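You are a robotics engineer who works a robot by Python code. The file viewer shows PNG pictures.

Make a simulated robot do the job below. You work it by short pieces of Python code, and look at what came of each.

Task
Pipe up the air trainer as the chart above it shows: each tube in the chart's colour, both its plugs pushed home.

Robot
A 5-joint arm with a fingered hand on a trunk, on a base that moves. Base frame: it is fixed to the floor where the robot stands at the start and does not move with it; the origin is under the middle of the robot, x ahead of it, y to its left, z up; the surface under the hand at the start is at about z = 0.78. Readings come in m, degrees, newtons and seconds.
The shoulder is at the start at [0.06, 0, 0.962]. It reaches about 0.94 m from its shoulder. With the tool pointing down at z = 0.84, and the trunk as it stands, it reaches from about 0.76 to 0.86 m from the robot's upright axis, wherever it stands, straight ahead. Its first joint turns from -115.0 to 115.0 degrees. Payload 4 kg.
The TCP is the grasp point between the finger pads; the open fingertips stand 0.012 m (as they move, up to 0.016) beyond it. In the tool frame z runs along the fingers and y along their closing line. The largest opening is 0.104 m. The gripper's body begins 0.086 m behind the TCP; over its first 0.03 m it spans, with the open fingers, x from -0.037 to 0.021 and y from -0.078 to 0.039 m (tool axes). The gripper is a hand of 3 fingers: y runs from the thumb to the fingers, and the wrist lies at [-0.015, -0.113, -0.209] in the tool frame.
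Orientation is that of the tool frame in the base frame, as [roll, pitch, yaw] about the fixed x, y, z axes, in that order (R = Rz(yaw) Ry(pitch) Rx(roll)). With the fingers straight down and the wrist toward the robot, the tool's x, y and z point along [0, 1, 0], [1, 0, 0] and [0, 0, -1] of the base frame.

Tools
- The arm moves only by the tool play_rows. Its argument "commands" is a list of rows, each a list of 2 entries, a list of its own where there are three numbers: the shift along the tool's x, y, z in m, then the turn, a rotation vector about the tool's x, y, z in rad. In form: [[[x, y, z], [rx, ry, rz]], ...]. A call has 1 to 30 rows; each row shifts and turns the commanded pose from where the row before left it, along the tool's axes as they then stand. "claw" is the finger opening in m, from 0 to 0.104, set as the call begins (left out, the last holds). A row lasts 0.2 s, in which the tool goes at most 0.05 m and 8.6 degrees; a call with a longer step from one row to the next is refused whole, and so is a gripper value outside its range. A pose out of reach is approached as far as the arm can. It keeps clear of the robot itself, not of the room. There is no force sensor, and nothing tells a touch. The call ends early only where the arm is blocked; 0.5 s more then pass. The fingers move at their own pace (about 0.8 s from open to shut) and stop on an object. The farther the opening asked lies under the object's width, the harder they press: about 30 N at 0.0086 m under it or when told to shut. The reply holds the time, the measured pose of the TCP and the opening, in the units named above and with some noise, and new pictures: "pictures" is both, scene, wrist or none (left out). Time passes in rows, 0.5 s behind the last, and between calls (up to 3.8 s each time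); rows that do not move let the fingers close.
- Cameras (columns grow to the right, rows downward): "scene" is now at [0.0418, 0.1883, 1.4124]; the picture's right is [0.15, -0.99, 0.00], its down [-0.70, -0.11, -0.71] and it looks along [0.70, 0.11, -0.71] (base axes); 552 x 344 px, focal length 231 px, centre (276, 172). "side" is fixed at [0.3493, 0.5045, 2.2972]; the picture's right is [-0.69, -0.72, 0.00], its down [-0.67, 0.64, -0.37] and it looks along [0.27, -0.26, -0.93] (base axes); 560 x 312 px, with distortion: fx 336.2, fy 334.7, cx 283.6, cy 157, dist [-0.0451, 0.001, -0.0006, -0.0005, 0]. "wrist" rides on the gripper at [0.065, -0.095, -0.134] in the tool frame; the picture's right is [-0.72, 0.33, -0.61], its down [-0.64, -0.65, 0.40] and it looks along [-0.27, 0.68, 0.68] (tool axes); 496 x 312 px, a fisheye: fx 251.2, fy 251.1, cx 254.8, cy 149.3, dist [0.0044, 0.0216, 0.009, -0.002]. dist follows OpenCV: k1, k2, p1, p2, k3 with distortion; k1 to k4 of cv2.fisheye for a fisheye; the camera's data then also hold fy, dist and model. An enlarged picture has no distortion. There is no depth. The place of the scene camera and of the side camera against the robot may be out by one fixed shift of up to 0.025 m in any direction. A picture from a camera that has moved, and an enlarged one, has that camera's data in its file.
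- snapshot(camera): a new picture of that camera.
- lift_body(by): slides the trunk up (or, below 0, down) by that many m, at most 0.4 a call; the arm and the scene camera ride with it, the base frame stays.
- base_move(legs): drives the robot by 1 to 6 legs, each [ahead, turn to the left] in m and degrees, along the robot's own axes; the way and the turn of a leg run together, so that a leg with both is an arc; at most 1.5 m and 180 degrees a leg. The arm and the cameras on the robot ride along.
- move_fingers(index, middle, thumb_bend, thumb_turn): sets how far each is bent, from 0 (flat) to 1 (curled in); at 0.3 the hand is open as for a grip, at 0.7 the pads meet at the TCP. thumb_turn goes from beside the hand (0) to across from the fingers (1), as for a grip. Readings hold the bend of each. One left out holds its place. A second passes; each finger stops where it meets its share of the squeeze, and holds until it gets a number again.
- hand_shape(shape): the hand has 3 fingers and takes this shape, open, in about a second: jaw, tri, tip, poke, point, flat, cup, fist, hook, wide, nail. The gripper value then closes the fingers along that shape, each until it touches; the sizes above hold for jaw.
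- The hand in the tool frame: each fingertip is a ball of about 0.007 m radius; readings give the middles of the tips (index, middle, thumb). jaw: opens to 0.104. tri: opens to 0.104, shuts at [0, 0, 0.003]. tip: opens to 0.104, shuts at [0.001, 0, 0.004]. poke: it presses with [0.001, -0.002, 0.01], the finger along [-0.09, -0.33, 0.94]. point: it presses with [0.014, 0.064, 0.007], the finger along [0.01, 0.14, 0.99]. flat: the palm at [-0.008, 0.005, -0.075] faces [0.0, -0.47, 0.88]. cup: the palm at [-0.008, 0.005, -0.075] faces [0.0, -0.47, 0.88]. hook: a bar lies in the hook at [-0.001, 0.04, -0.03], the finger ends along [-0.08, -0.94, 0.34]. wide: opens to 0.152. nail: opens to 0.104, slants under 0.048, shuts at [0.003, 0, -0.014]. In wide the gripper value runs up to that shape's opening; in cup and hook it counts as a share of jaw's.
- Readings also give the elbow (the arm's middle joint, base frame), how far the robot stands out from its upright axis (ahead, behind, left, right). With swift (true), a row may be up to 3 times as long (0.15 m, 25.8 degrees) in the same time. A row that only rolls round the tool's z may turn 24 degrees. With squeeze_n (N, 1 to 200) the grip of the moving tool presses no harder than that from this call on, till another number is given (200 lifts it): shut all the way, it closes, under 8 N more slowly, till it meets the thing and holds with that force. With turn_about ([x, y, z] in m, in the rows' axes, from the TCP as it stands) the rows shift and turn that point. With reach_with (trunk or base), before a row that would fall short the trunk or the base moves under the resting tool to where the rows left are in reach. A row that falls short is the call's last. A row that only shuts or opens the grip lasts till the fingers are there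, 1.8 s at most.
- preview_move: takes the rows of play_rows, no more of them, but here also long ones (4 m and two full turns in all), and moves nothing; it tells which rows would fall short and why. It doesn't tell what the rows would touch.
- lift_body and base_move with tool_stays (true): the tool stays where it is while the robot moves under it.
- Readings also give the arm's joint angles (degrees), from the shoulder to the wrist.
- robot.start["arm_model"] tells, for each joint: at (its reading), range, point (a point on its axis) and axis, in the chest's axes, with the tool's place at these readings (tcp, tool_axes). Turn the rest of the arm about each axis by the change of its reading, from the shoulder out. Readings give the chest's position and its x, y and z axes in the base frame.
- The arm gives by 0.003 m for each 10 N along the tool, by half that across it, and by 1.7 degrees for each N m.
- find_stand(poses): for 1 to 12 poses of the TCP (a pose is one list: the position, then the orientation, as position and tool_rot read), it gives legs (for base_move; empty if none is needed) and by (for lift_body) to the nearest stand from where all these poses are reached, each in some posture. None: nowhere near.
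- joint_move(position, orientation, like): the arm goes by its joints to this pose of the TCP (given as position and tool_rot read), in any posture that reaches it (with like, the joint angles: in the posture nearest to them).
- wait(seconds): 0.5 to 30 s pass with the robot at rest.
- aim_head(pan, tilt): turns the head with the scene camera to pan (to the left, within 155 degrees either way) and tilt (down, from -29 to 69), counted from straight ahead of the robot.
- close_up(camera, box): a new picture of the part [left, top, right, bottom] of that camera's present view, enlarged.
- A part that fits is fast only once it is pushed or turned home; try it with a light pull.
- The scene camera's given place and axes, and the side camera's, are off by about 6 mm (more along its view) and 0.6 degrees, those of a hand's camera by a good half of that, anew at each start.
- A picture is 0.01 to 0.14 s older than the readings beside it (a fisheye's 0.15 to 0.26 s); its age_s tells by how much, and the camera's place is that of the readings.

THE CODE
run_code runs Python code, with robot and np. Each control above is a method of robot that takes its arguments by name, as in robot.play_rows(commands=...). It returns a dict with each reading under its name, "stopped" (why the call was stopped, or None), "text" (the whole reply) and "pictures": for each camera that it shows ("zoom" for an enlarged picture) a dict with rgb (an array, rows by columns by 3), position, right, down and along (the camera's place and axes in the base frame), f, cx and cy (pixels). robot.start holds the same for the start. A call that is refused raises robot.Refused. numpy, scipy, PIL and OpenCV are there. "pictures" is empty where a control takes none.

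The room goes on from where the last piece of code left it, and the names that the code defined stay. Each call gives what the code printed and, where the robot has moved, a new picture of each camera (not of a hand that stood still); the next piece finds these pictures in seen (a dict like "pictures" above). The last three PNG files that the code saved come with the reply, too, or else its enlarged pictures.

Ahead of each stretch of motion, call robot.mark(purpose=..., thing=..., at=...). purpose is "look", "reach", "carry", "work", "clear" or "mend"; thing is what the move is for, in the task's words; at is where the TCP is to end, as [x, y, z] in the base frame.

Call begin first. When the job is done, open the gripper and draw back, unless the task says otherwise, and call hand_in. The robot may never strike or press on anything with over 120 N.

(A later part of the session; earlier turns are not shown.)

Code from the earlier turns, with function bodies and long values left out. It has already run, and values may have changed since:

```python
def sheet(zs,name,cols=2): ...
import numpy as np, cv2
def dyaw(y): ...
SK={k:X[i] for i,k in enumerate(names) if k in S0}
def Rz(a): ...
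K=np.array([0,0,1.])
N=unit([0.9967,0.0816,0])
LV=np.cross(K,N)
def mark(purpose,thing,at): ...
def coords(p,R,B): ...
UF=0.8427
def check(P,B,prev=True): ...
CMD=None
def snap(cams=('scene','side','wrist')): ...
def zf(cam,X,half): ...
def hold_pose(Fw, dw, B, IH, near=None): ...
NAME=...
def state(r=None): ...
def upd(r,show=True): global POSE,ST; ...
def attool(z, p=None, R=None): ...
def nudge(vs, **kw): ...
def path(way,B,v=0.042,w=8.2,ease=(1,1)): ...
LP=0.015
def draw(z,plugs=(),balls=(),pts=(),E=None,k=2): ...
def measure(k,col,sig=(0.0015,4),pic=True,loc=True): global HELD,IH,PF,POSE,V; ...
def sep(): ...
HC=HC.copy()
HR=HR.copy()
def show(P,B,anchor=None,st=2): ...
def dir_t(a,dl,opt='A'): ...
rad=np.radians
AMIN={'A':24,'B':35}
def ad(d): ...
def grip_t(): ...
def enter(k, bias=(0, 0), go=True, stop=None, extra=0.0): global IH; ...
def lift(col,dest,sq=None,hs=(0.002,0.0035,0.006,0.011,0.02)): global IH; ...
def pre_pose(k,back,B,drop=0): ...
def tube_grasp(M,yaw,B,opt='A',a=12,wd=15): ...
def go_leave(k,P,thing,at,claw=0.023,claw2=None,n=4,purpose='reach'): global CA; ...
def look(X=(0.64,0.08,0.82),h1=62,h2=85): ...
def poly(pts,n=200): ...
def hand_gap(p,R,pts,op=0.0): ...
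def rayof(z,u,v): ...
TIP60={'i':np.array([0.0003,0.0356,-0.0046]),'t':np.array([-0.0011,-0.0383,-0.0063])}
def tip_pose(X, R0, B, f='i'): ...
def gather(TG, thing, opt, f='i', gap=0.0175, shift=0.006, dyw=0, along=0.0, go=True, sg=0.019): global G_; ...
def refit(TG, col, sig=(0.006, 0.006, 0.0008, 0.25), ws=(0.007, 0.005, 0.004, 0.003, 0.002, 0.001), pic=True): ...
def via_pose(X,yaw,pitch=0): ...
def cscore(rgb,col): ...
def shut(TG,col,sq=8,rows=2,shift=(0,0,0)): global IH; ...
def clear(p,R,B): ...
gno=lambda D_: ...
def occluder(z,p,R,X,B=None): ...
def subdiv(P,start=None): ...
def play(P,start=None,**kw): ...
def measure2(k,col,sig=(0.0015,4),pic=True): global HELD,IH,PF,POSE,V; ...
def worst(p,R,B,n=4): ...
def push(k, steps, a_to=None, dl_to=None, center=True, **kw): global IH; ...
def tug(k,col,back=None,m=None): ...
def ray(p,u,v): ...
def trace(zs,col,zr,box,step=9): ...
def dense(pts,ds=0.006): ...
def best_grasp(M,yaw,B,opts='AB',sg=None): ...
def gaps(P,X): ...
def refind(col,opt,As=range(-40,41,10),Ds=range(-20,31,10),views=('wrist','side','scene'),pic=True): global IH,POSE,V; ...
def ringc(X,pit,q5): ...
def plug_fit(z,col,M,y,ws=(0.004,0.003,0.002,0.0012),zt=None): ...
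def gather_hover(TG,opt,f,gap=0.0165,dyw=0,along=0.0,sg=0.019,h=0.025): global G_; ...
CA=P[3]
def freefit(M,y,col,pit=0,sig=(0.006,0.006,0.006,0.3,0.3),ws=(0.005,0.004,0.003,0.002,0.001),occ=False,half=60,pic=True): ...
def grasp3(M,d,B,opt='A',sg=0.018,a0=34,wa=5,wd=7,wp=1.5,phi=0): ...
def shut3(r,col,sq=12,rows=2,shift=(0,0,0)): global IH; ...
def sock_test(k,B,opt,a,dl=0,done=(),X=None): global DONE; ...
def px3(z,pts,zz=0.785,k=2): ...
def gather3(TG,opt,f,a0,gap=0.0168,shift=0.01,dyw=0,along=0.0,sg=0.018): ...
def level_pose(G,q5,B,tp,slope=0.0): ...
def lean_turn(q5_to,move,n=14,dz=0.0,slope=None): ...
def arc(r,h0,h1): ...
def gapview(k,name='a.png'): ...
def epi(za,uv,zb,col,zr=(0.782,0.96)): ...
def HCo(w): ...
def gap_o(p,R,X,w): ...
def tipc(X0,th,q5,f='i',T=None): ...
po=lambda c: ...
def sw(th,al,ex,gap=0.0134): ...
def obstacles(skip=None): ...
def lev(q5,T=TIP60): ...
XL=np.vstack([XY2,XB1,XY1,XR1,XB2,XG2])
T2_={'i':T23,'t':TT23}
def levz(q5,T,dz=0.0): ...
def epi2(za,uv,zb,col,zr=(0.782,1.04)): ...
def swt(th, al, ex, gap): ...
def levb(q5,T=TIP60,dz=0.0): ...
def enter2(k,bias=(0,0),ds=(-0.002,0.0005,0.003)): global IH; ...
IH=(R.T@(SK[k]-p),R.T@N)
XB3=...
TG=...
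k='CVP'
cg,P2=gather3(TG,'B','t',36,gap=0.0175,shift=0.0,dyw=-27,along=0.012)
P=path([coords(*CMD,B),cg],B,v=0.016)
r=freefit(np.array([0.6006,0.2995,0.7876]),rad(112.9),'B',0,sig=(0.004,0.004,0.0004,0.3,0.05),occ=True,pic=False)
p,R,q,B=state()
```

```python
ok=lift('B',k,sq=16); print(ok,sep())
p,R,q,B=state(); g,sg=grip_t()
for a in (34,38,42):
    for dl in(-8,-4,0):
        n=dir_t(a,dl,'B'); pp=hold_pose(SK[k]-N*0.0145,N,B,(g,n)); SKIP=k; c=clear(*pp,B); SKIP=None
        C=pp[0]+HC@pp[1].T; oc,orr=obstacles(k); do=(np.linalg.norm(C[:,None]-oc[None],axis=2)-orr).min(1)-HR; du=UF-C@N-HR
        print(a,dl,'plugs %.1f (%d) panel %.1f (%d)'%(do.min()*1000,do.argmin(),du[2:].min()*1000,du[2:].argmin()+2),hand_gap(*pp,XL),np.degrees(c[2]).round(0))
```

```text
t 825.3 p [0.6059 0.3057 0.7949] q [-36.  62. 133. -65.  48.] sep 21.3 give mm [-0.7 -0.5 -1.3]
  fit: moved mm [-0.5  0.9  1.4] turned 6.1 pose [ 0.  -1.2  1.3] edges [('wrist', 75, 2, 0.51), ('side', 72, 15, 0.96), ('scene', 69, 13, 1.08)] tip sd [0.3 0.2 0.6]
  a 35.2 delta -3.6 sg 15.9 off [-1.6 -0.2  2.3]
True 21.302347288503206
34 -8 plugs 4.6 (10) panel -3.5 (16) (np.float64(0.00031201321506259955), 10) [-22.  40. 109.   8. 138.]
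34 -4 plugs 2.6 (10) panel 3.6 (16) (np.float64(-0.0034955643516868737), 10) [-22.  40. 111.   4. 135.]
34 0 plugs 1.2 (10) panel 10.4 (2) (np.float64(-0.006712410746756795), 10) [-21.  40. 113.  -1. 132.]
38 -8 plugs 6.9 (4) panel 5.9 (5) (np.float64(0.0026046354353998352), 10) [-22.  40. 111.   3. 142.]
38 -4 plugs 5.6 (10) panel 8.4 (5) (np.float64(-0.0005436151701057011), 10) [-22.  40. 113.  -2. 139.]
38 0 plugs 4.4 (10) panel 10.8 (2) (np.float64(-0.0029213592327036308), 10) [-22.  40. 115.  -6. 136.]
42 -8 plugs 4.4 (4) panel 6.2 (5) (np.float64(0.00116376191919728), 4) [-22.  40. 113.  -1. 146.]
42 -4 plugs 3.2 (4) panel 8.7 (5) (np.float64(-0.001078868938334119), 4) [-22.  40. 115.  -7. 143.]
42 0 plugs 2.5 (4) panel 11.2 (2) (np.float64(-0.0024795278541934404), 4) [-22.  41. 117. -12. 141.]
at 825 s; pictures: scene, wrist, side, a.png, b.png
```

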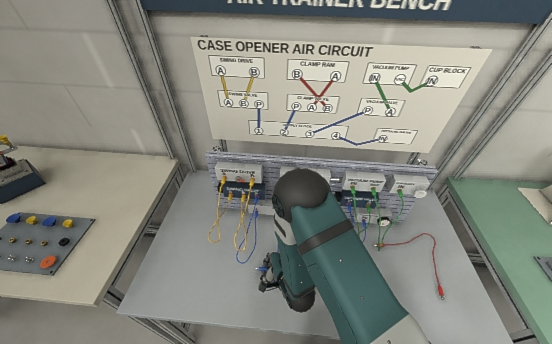

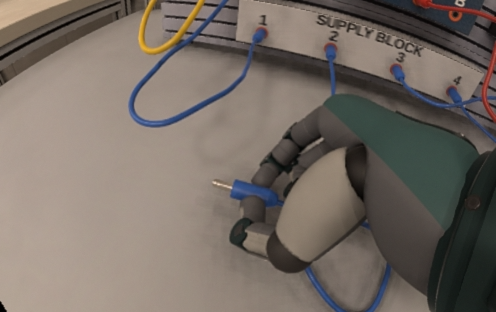

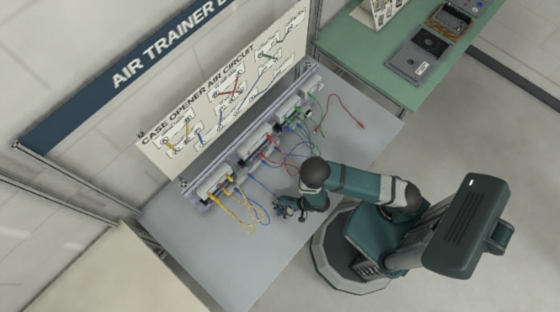

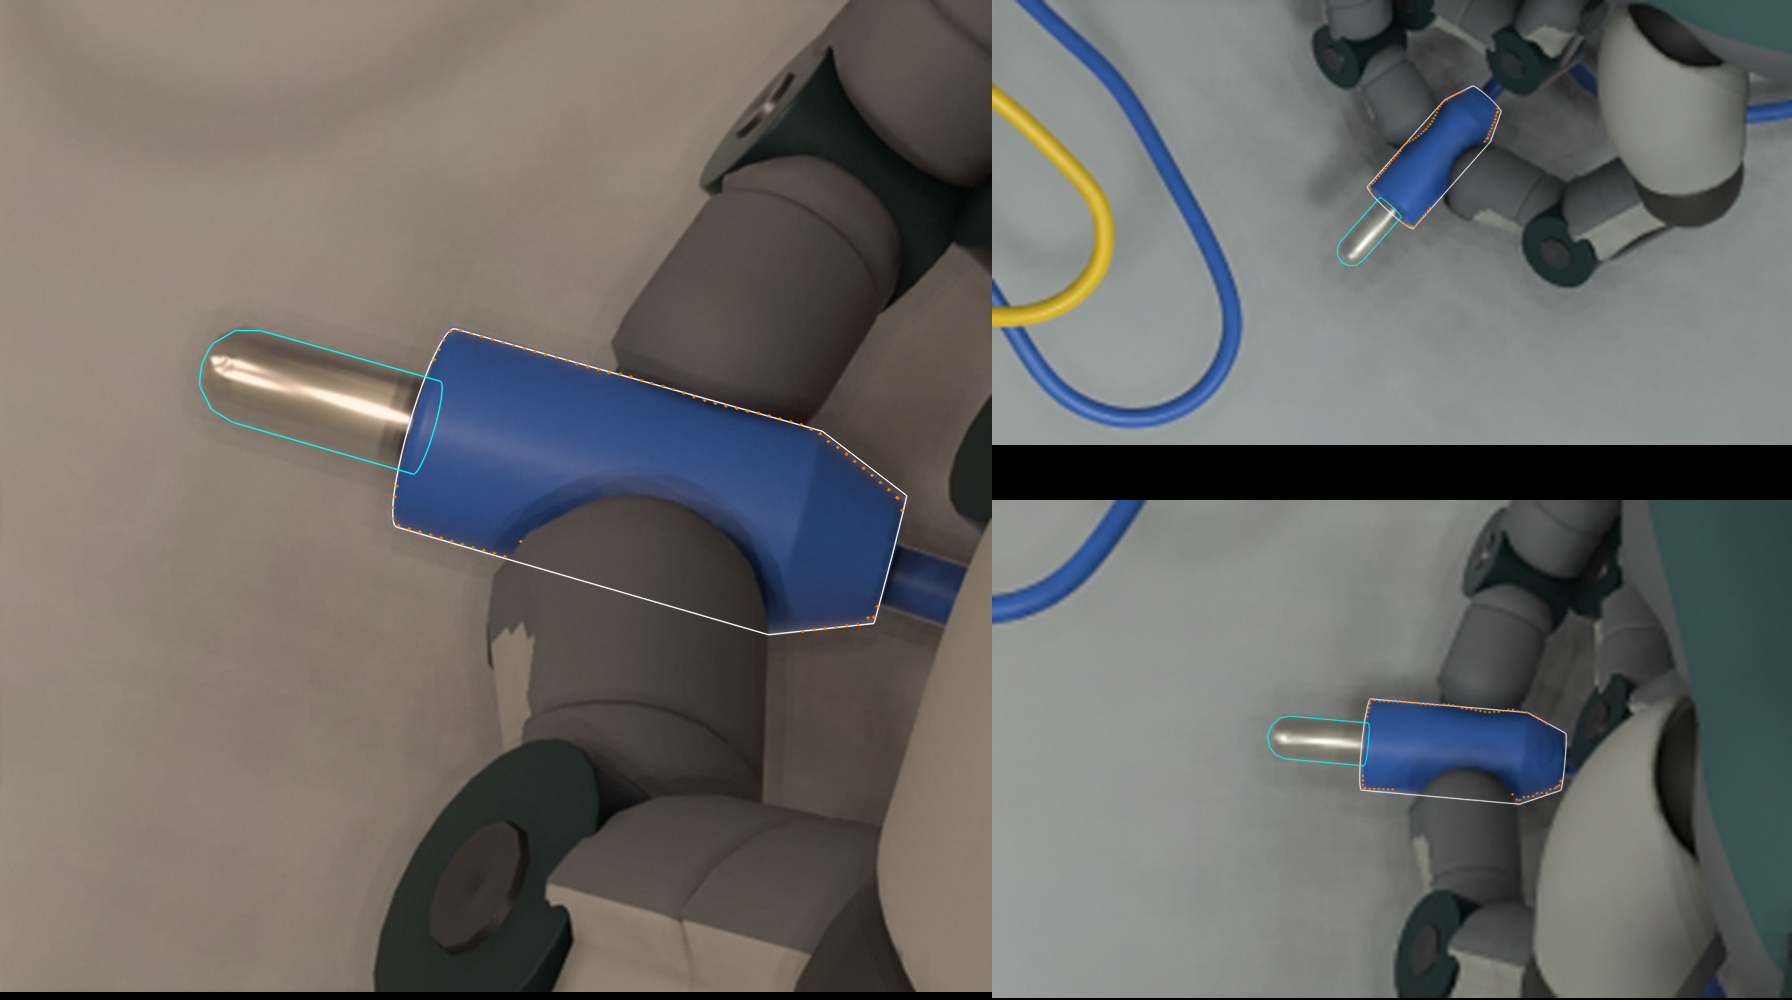

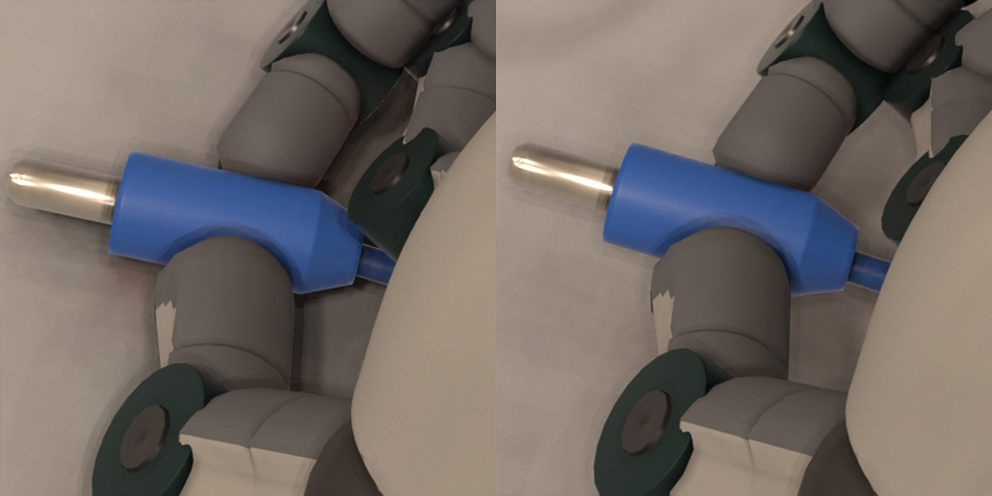

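```python
AMIN['B']=38; p,R,q,B=state(); c0=coords(*CMD,B)
P=path([c0,via_pose((0.635,0.315,0.85),68),via_pose((0.69,0.30,0.905),36),via_pose((0.748,0.258,0.932),10),pre_pose(k,0.028,B)],B,v=0.035)
print([(round(hand_gap(p_,R_,XL)[0]*1000),hand_gap(p_,R_,XL)[1]) for p_,R_ in P]); show(P,B,SK['S2']-N*.03); check(P,B)
```

```text
[(48, 2), (45, 2), (36, 1), (26, 1), (19, 1), (18, 1), (23, 1), (31, 5), (35, 5), (43, 5), (43, 11), (35, 4), (23, 4), (14, 11), (7, 11), (6, 11)]
[0.607 0.309 0.799] [-36.  60. 133. -60.  51.] [0.024 0.103] head 93 pitch -0 len 0.191 dir 177/-9
[0.615 0.317 0.813] [-36.  53. 132. -43.  62.] [0.031 0.093] head 85 pitch 0 len 0.183 dir 174/-5
[0.628 0.321 0.831] [-36.  48. 130. -28.  76.] [0.043 0.084] head 73 pitch -0 len 0.171 dir 173/1
[0.646 0.32  0.854] [-35.  44. 128. -19.  90.] [0.061 0.08 ] head 59 pitch 0 len 0.158 dir 172/9
[0.672 0.314 0.88 ] [-33.  40. 127. -12. 104.] [0.083 0.078] head 45 pitch -0 len 0.143 dir 173/21
[0.701 0.303 0.902] [-31.  37. 125.  -7. 117.] [0.101 0.07 ] head 31 pitch 0 len 0.129 dir 176/34
[0.733 0.278 0.918] [-27.  36. 124.  -5. 129.] [0.112 0.054] head 16 pitch 0 len 0.119 dir -170/48
[0.778 0.256 0.926] [-24.  37. 120.  -5. 139.] [0.114 0.024] head 4 pitch 1 len 0.107 dir -137/63
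[0.789 0.252 0.926] [-23.  38. 119.  -6. 140.] [0.113 0.019] head 2 pitch 2 len 0.105 dir -124/65
rows 16 min table 0.024 panel 0.019 far 0.000 qmin [-36.  36. 119. -60.  51.] qmax [-23.  60. 133.  -4. 140.]
every row is in reach
at 825 s; pictures: scene, wrist, side
```

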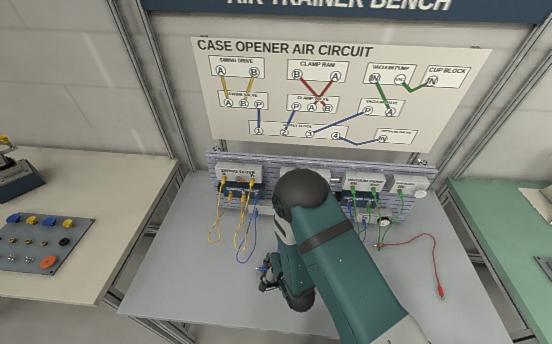

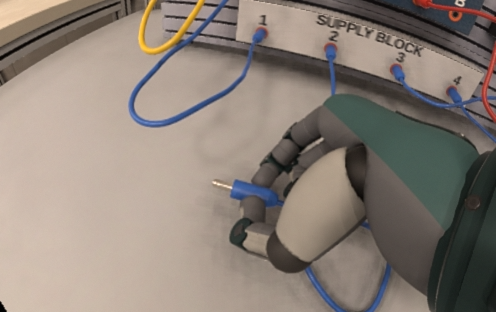

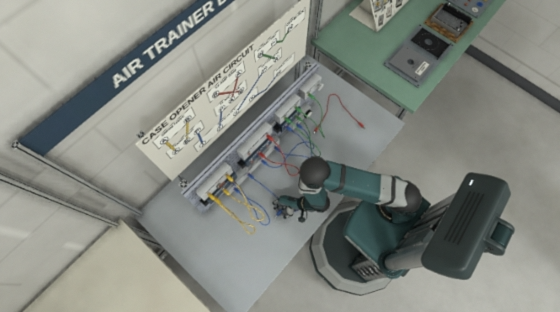

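```python
P=path([c0,via_pose((0.635,0.303,0.85),68),via_pose((0.69,0.29,0.905),36),via_pose((0.748,0.258,0.932),10),pre_pose(k,0.028,B)],B,v=0.035)
g=gaps(P,XL); pin=[round(np.linalg.norm(XL-(p_+R_@(IH[0]+IH[1]*LP)),axis=1).min()*1000) for p_,R_ in P]; print(g,pin)
if min(g)>3 and min(pin)>12 and check(P,B):
    mark('carry','plug to socket '+NAME[k],P[-1][0]); play(P,start=CMD); measure(k,'B')
```

```text
[50, 49, 43, 35, 30, 29, 33, 43, 43, 40, 36, 29, 21, 14, 7, 6] [47, 39, 31, 23, 15, 13, 22, 38, 54, 58, 66, 77, 90, 69, 55, 52]
rows 16 min table 0.025 panel 0.019 far 0.000 qmin [-36.  35. 119. -61.  50.] qmax [-23.  60. 134.  -4. 140.]
every row is in reach
  t 829.1 p [0.7887 0.2523 0.9263] q [-23.  38. 119.  -6. 140.] sep 21.7 give mm [-0.1  0.2  0.2]
  localize [('CRB', 0.7), ('CVP', 0.7), ('CVB', 0.7)] shift mm [-0.  -1.8  1. ] deg [-0.03  0.01 -0.04] res [-0.1  0.1  0.1 -0.3  0.1  0.1]
  fit: moved mm [-0.4  0.1  1.3] turned 1.1 pose [-0.1 -0.3 -0. ] edges [('wrist', 72, 4, 0.68), ('side', 18, 19, 0.47), ('scene', 24, 7, 0.46)] tip sd [0.3 0.2 0.7]
  a 34.2 delta -3.9 sg 16.8 off [-1.7  0.2  2.5]
  tip off [-12.9  -2.4   1.6] face off [-27.9  -1.7   1. ] dir deg [-2.8  2.5]
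at 830 s; pictures: scene, wrist, side, a.png
```

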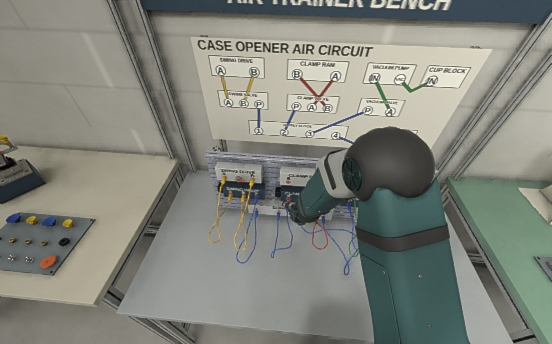

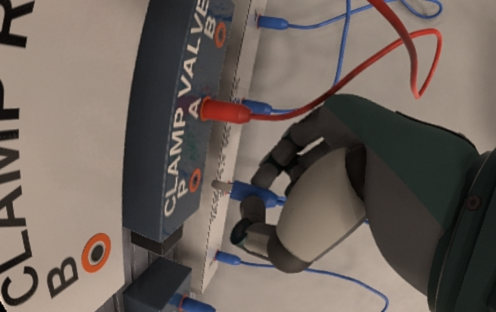

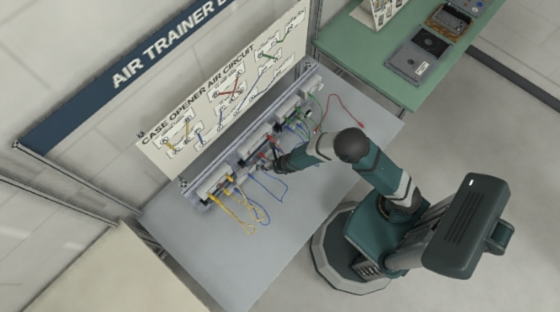

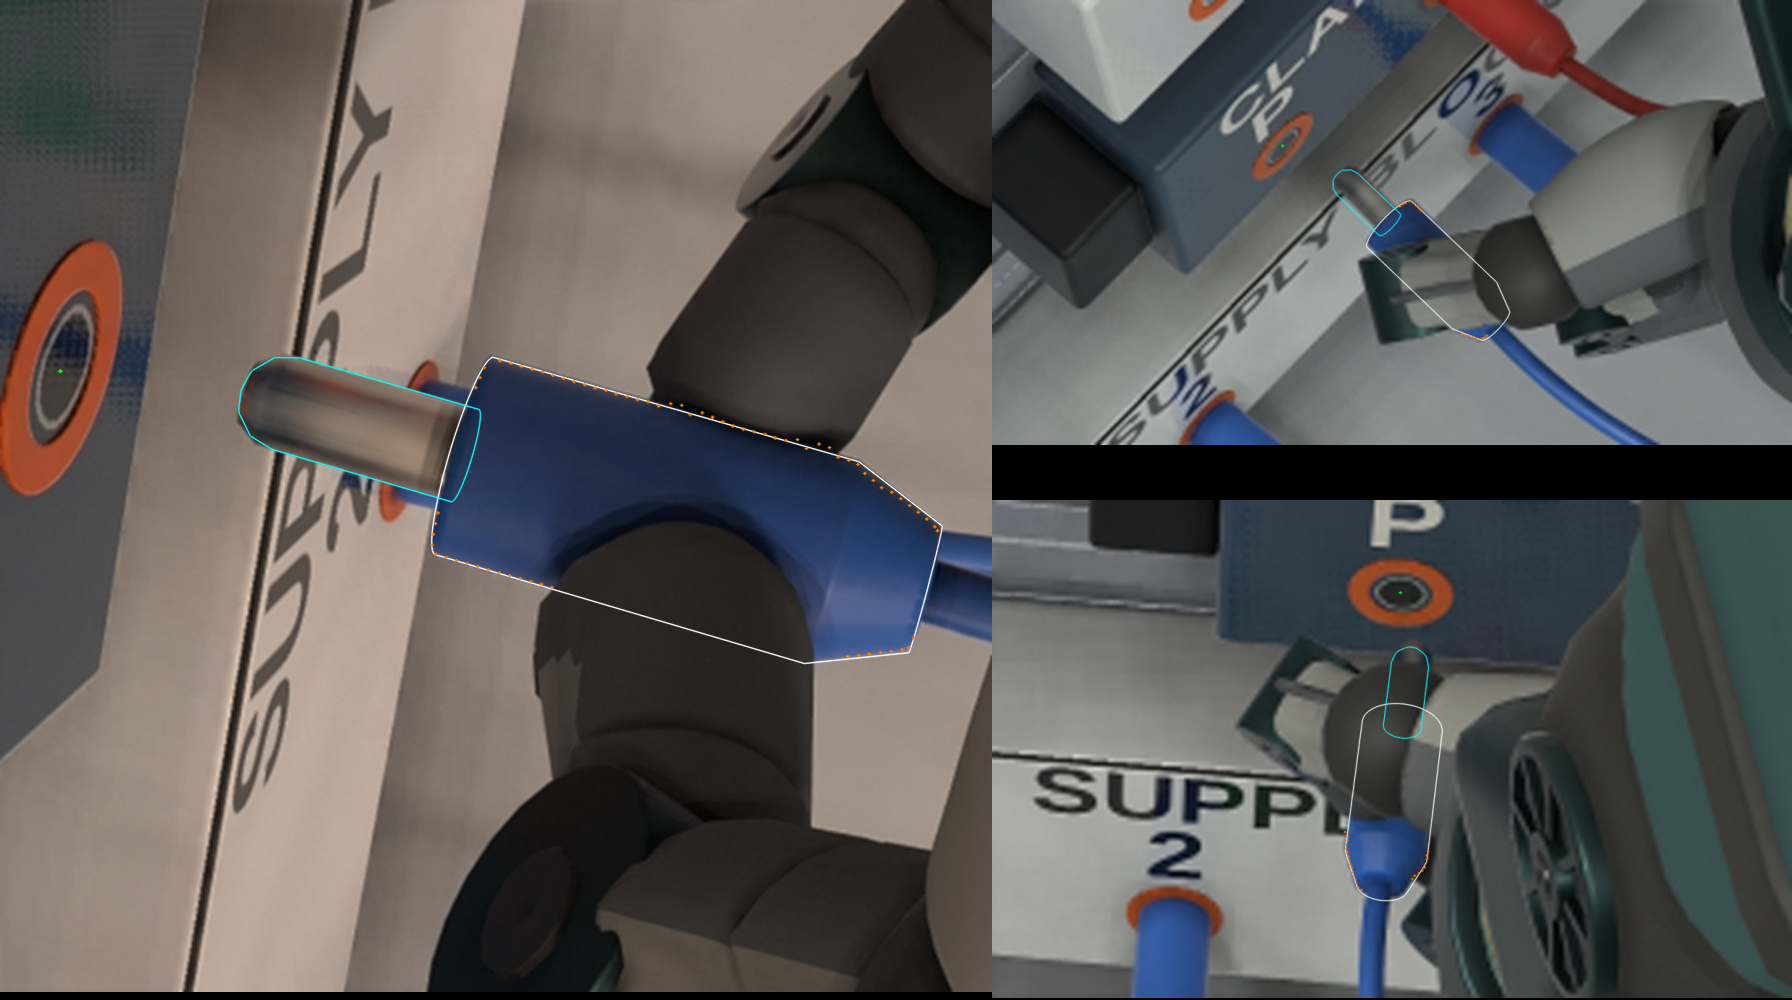

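```python
AMIN['B']=37; enter(k,stop=-0.002); measure(k,'B')
```

```text
rows 2 min table 0.114 panel 0.014 far 0.000 qmin [-23.  38. 117.  -3. 139.] qmax [-22.  39. 118.  -3. 139.]
every row is in reach
  t 830.5 p [0.7976 0.2549 0.9241] q [-23.  39. 116.  -3. 139.] sep 21.3 give mm [-0.8  1.8 -1.9]
  localize [('CRB', 0.7), ('CVP', 0.7), ('CVB', 0.7)] shift mm [-0.1 -1.4  1.7] deg [-0.03  0.05 -0.05] res [-0.2  0.1  0.2 -0.5  0.1  0.2]
  fit: moved mm [ 0.  -0.1  0.1] turned 0.6 pose [0.2 0.  0.2] edges [('wrist', 72, 2, 0.72), ('side', 15, 20, 0.47), ('scene', 35, 6, 0.86)] tip sd [0.3 0.2 0.6]
  a 33.6 delta -3.7 sg 16.1 off [-2.2  0.1  3.3]
  tip off [-3.3  0.2  0.1] face off [-18.3   1.   -0.4] dir deg [-2.9  1.7]
at 831 s; pictures: scene, wrist, side, a.png
```

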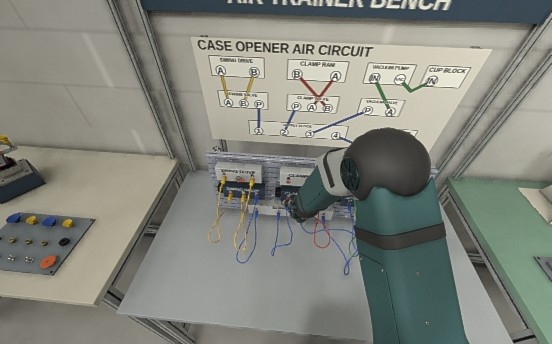

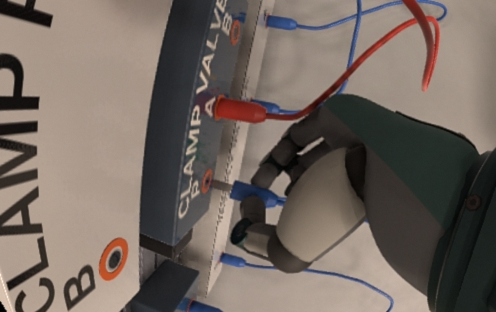

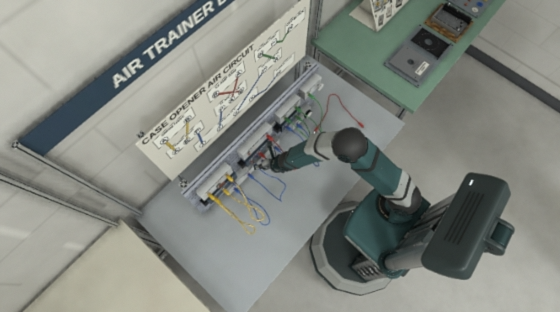

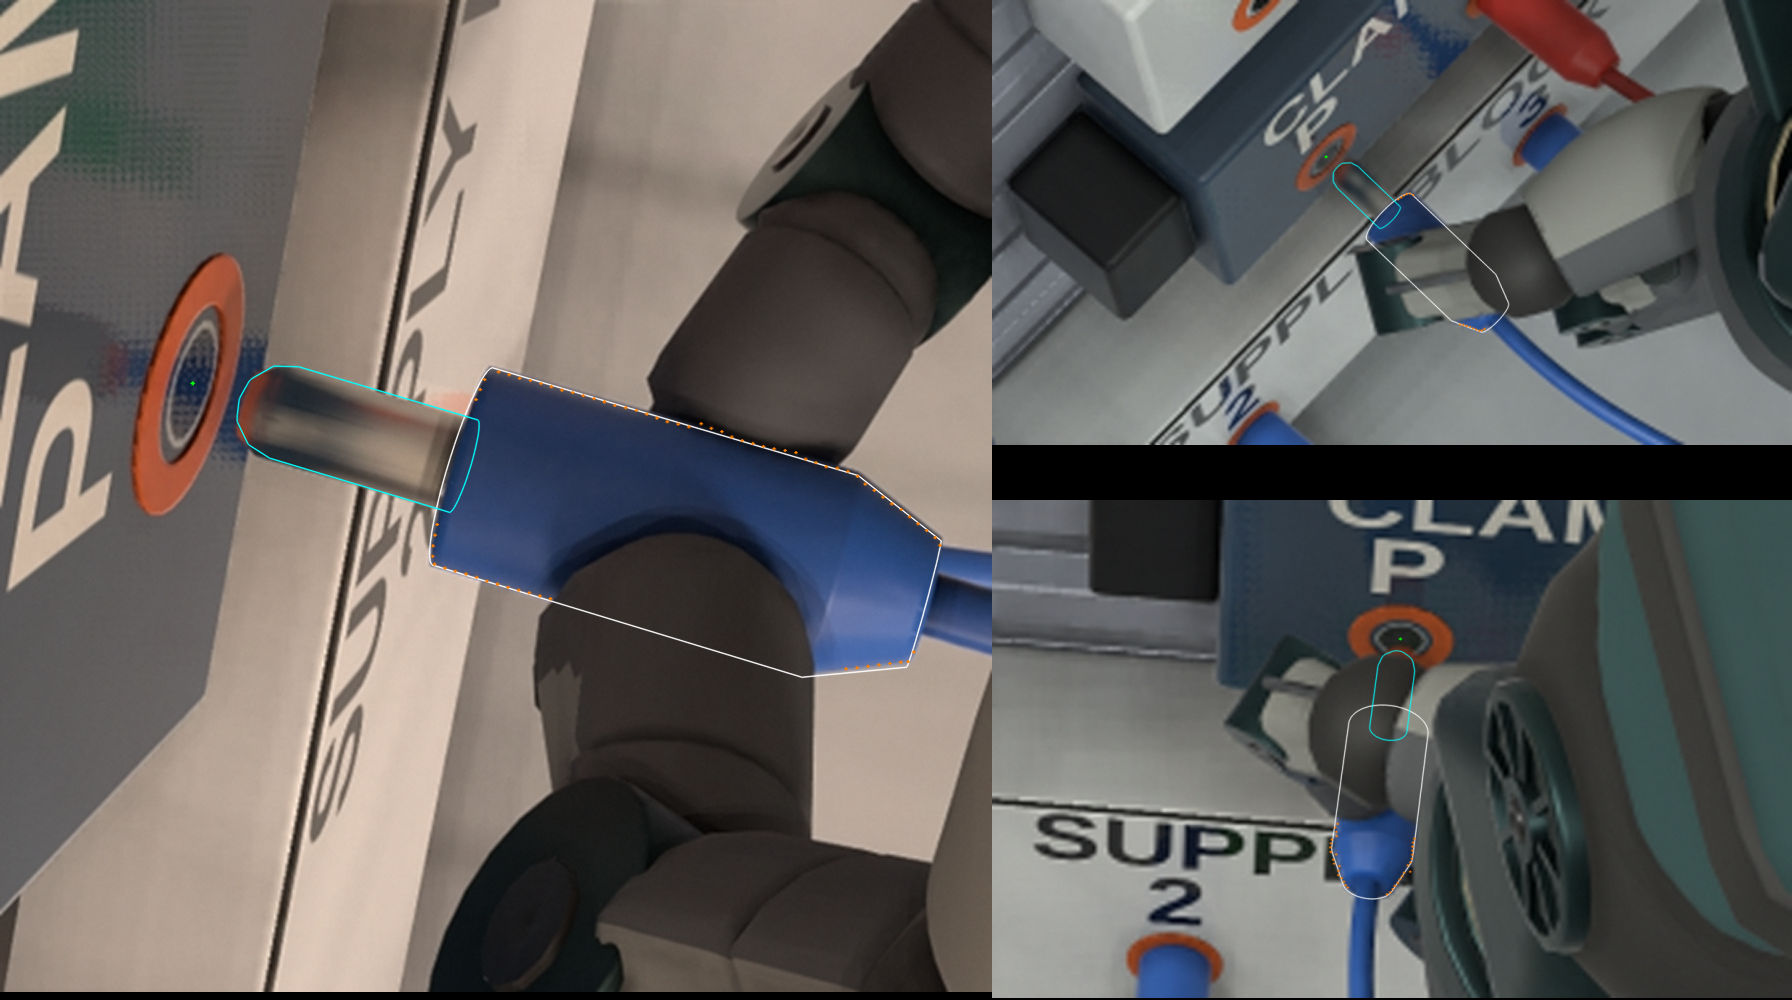

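```python
enter2(k,bias=(-0.5,0),ds=(-0.001,0.001,0.003)); measure(k,'B')
```

```text
rows 6 min table 0.114 panel 0.012 far 0.000 qmin [-22.  39. 115.  -3. 138.] qmax [-22.  39. 116.  -2. 139.]
every row is in reach
  t 832.1 p [0.8052 0.2519 0.9258] q [-22.  39. 115.  -2. 139.] sep 23.1 give mm [-1.1 -0.1 -1. ]
  localize [('CRB', 0.7), ('CVP', 0.7), ('CVB', 0.7)] shift mm [ 0.3 -1.7  0.2] deg [-0.09  0.02 -0.01] res [-0.2  0.3  0.3 -1.5 -0.1  0.4]
  fit: moved mm [-0.   0.5  0.1] turned 5.7 pose [ 0.  -0.4 -0. ] edges [('wrist', 69, 5, 0.95), ('side', 12, 22, 0.42), ('scene', 26, 9, 0.69)] tip sd [0.3 0.3 0.8]
  a 42.0 delta -6.5 sg 15.8 off [-2.1  0.4  2.4]
  tip off [ 4.3  0.3 -1.9] face off [-10.6  -1.1  -1.7] dir deg [ 5.5 -0.9]
at 833 s; pictures: scene, wrist, side, a.png
```

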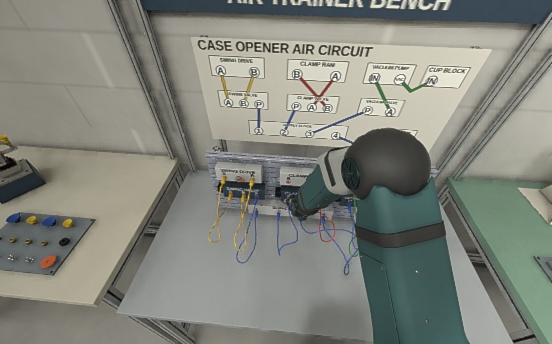

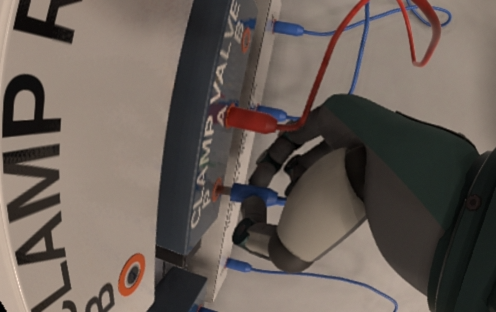

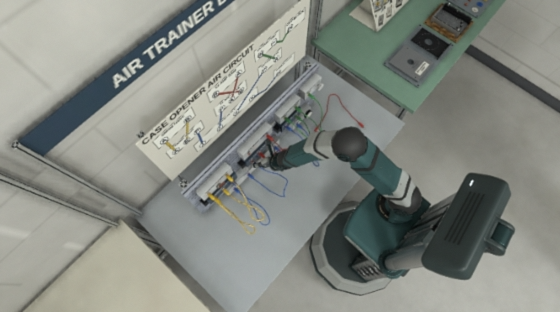

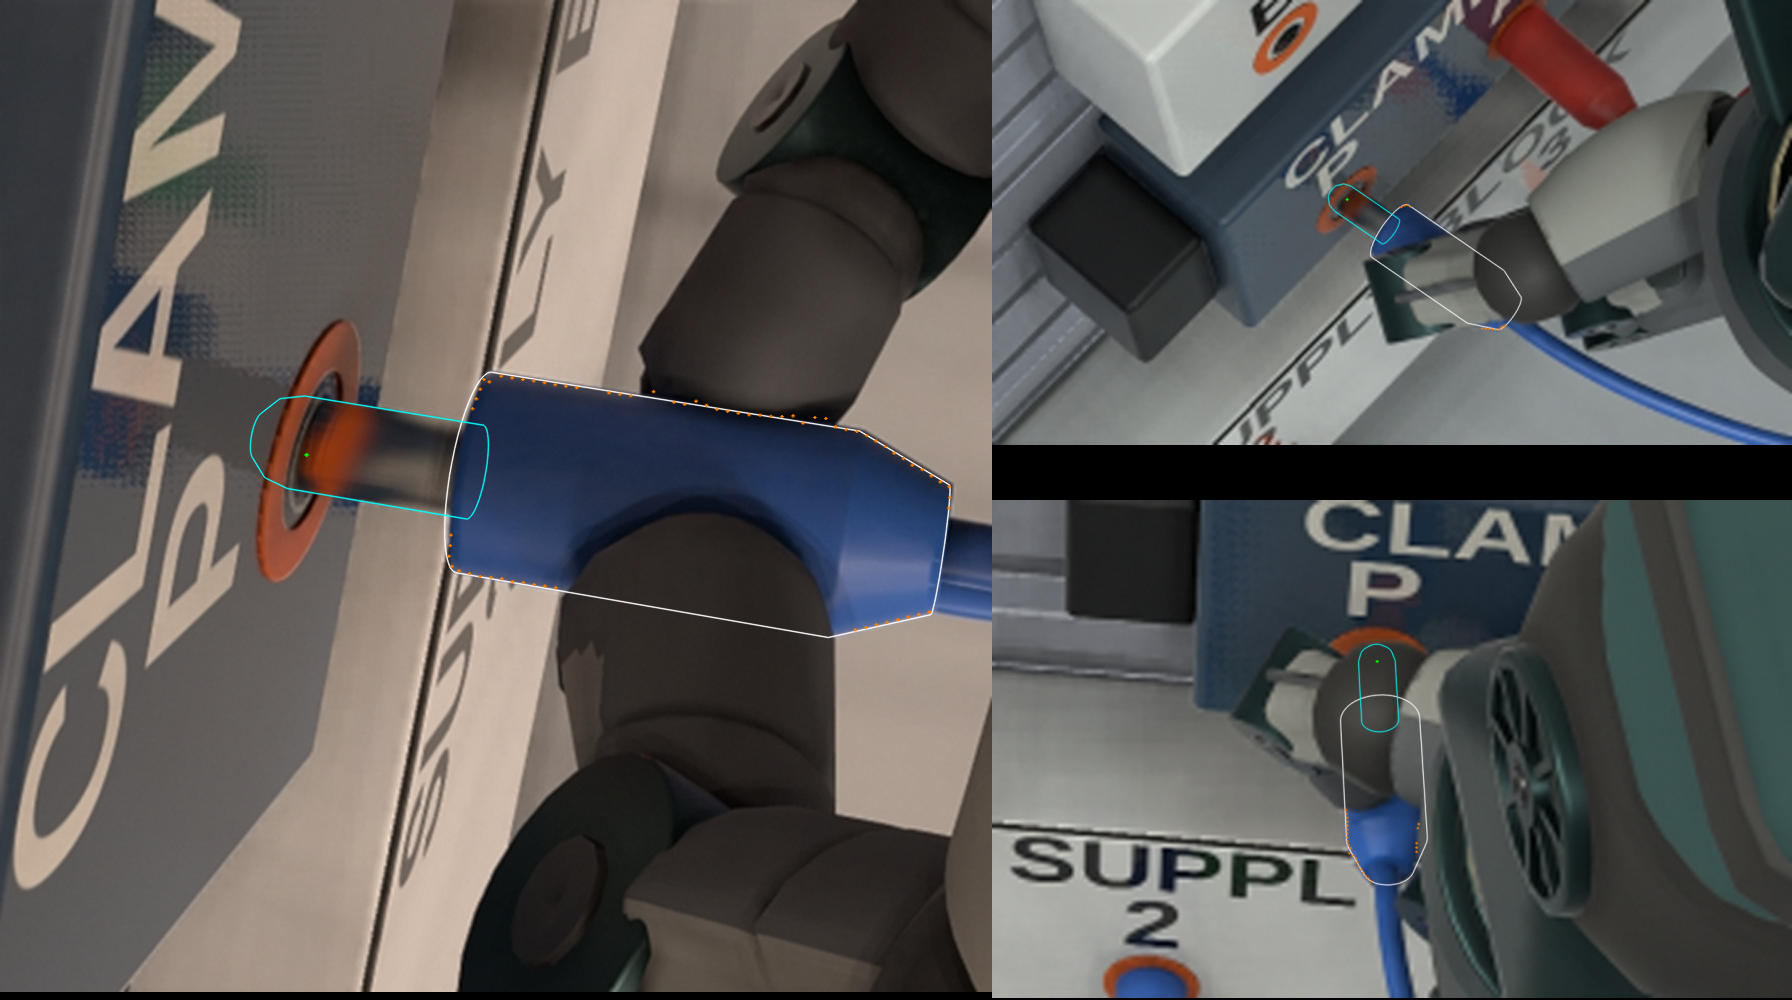

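```python
mark('work','plug into socket '+NAME[k],state()[0]+N*0.0105); nudge([[0.8,2.0,0.5],[2.0,0.5,0],[2.3,0,0],[2.3,0,0]])
p,R,q,B=state(); g,sg=grip_t(); IH=(g+R.T@N*sg,R.T@N); measure(k,'B',sig=(0.002,3))
```

```text
t 834.2 p [0.8092 0.2528 0.9254] q [-22.  40. 114.  -1. 139.] sep 22.9 give mm [-4.4 -2.1 -1.9]
  localize [('CRB', 0.7), ('CVP', 0.7), ('CVB', 0.7)] shift mm [-0.6 -1.6  0.9] deg [-0.08  0.05 -0.05] res [-0.2  0.3  0.3 -1.1  0.1  0.4]
  fit: moved mm [ 0.6 -0.6 -0.7] turned 5.0 pose [ 0.6 -0.   0.3] edges [('wrist', 71, 2, 1.16), ('side', 28, 16, 0.27), ('scene', 22, 12, 0.84)] tip sd [0.2 0.2 0.7]
  a 42.0 delta -4.5 sg 16.7 off [-1.8 -0.3  2. ]
  tip off [ 8.1  0.4 -1.2] face off [-6.9 -0.7 -0.5] dir deg [ 4.1 -2.7]
at 834 s; pictures: scene, wrist, side, a.png
```

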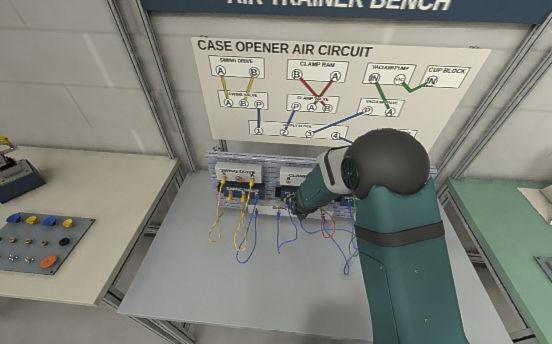

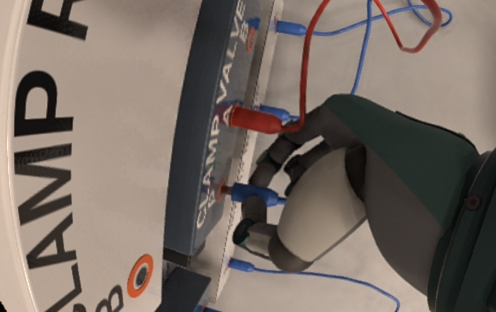

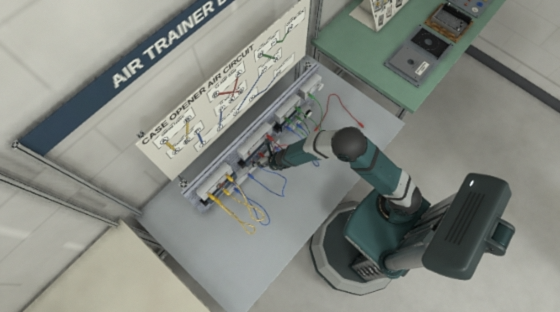

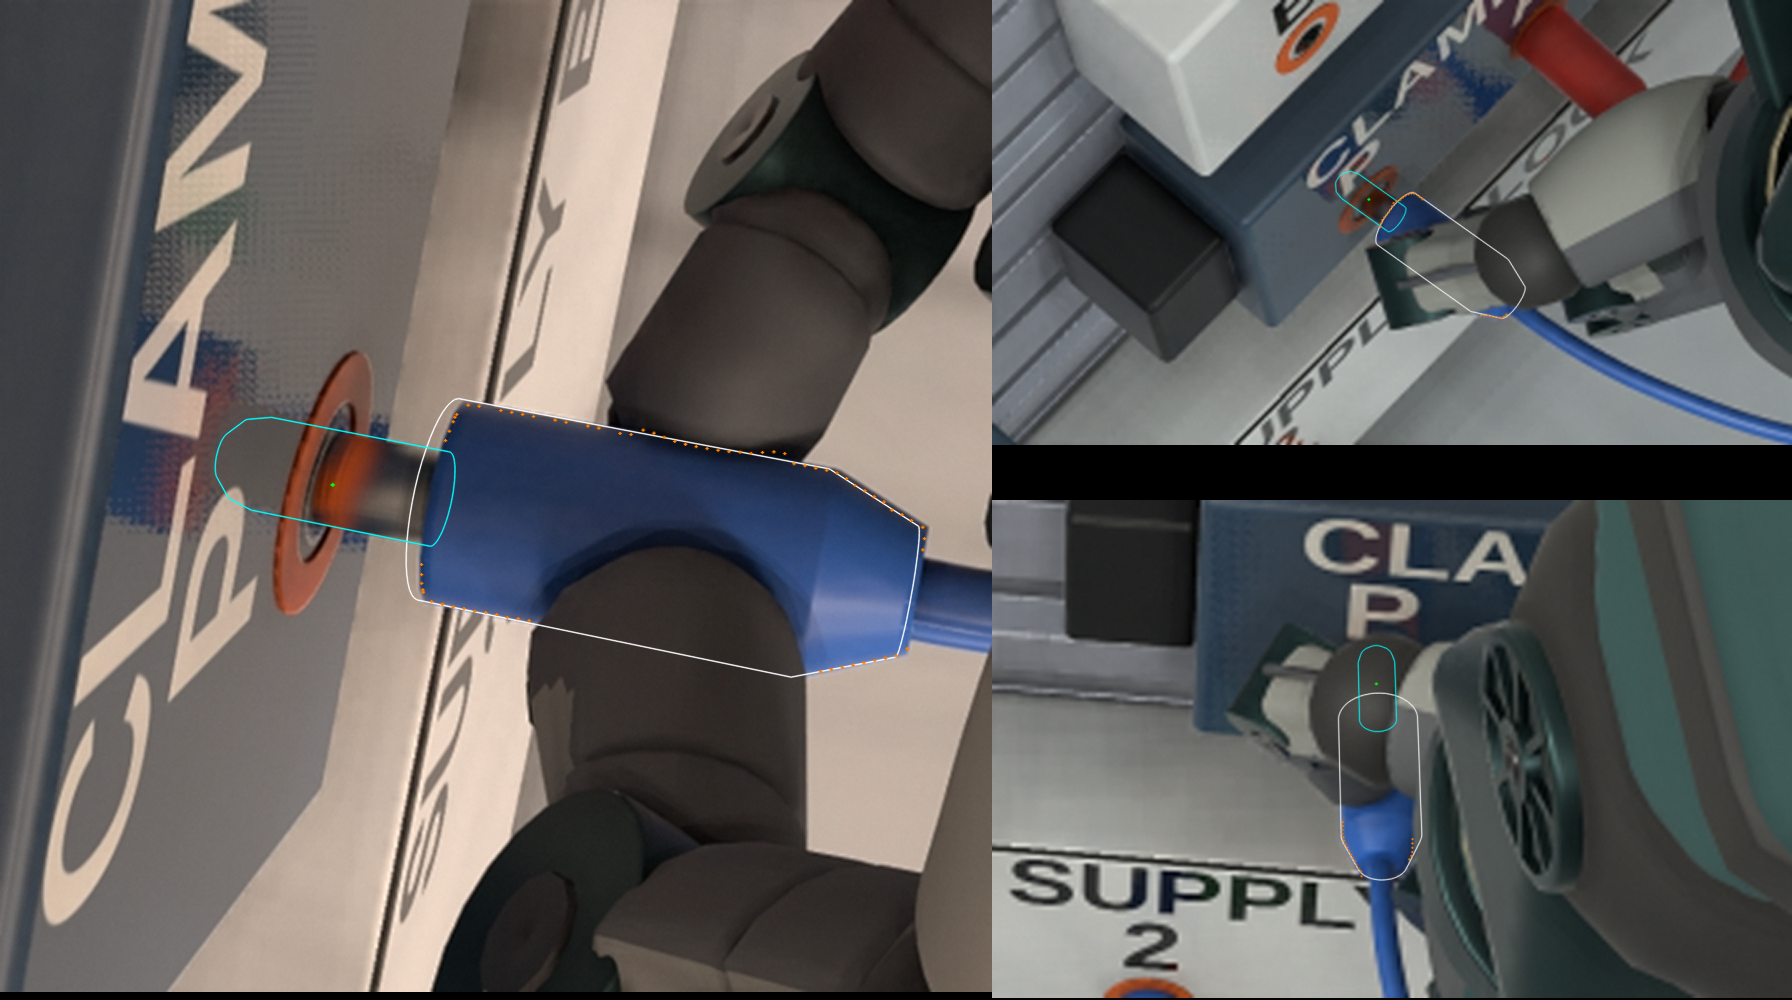

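```python
snap(); X=SK['CVA']-N*0.03
z1=attool(zf('wrist',X,60)); a=(255*(z1['rgb']/255.)**0.6).astype(np.uint8); z1=dict(z1); z1['rgb']=a; sheet([draw(z1,k=2)],'a.png',1); sheet([draw(zf('side',X,14),k=2)],'b.png',1)
p,R,q,B=state()
for s in (0,0.004,0.008):
    C=p+N*s+HC@R.T; oc,orr=obstacles(k); do=(np.linalg.norm(C[:,None]-oc[None],axis=2)-orr).min(1)-HR; print((do*1000).round(0),hand_gap(p+N*s,R,XL))
print((CA[0]-p)@np.stack([N,LV,K],1)*1000, np.degrees(q).round(1))
```

```text
[24. 44. 18. 12. 12. 57. 58. 55. 27. 20. 14. 19. 44. 52. 68. 97. 61. 67.] (np.float64(0.0006289277100203824), 10)
[23. 44. 18. 12. 10. 57. 57. 54. 26. 20. 10. 17. 42. 49. 65. 94. 60. 66.] (np.float64(-0.0012755609838925423), 10)
[24. 44. 17. 11.  9. 58. 56. 54. 25. 20.  6. 14. 41. 47. 63. 92. 60. 65.] (np.float64(-0.0031660694371459693), 10)
[4.463  3.7448 0.7153] [-21.9  39.6 114.   -0.9 138.6]
at 834 s; pictures: a.png, b.png
```

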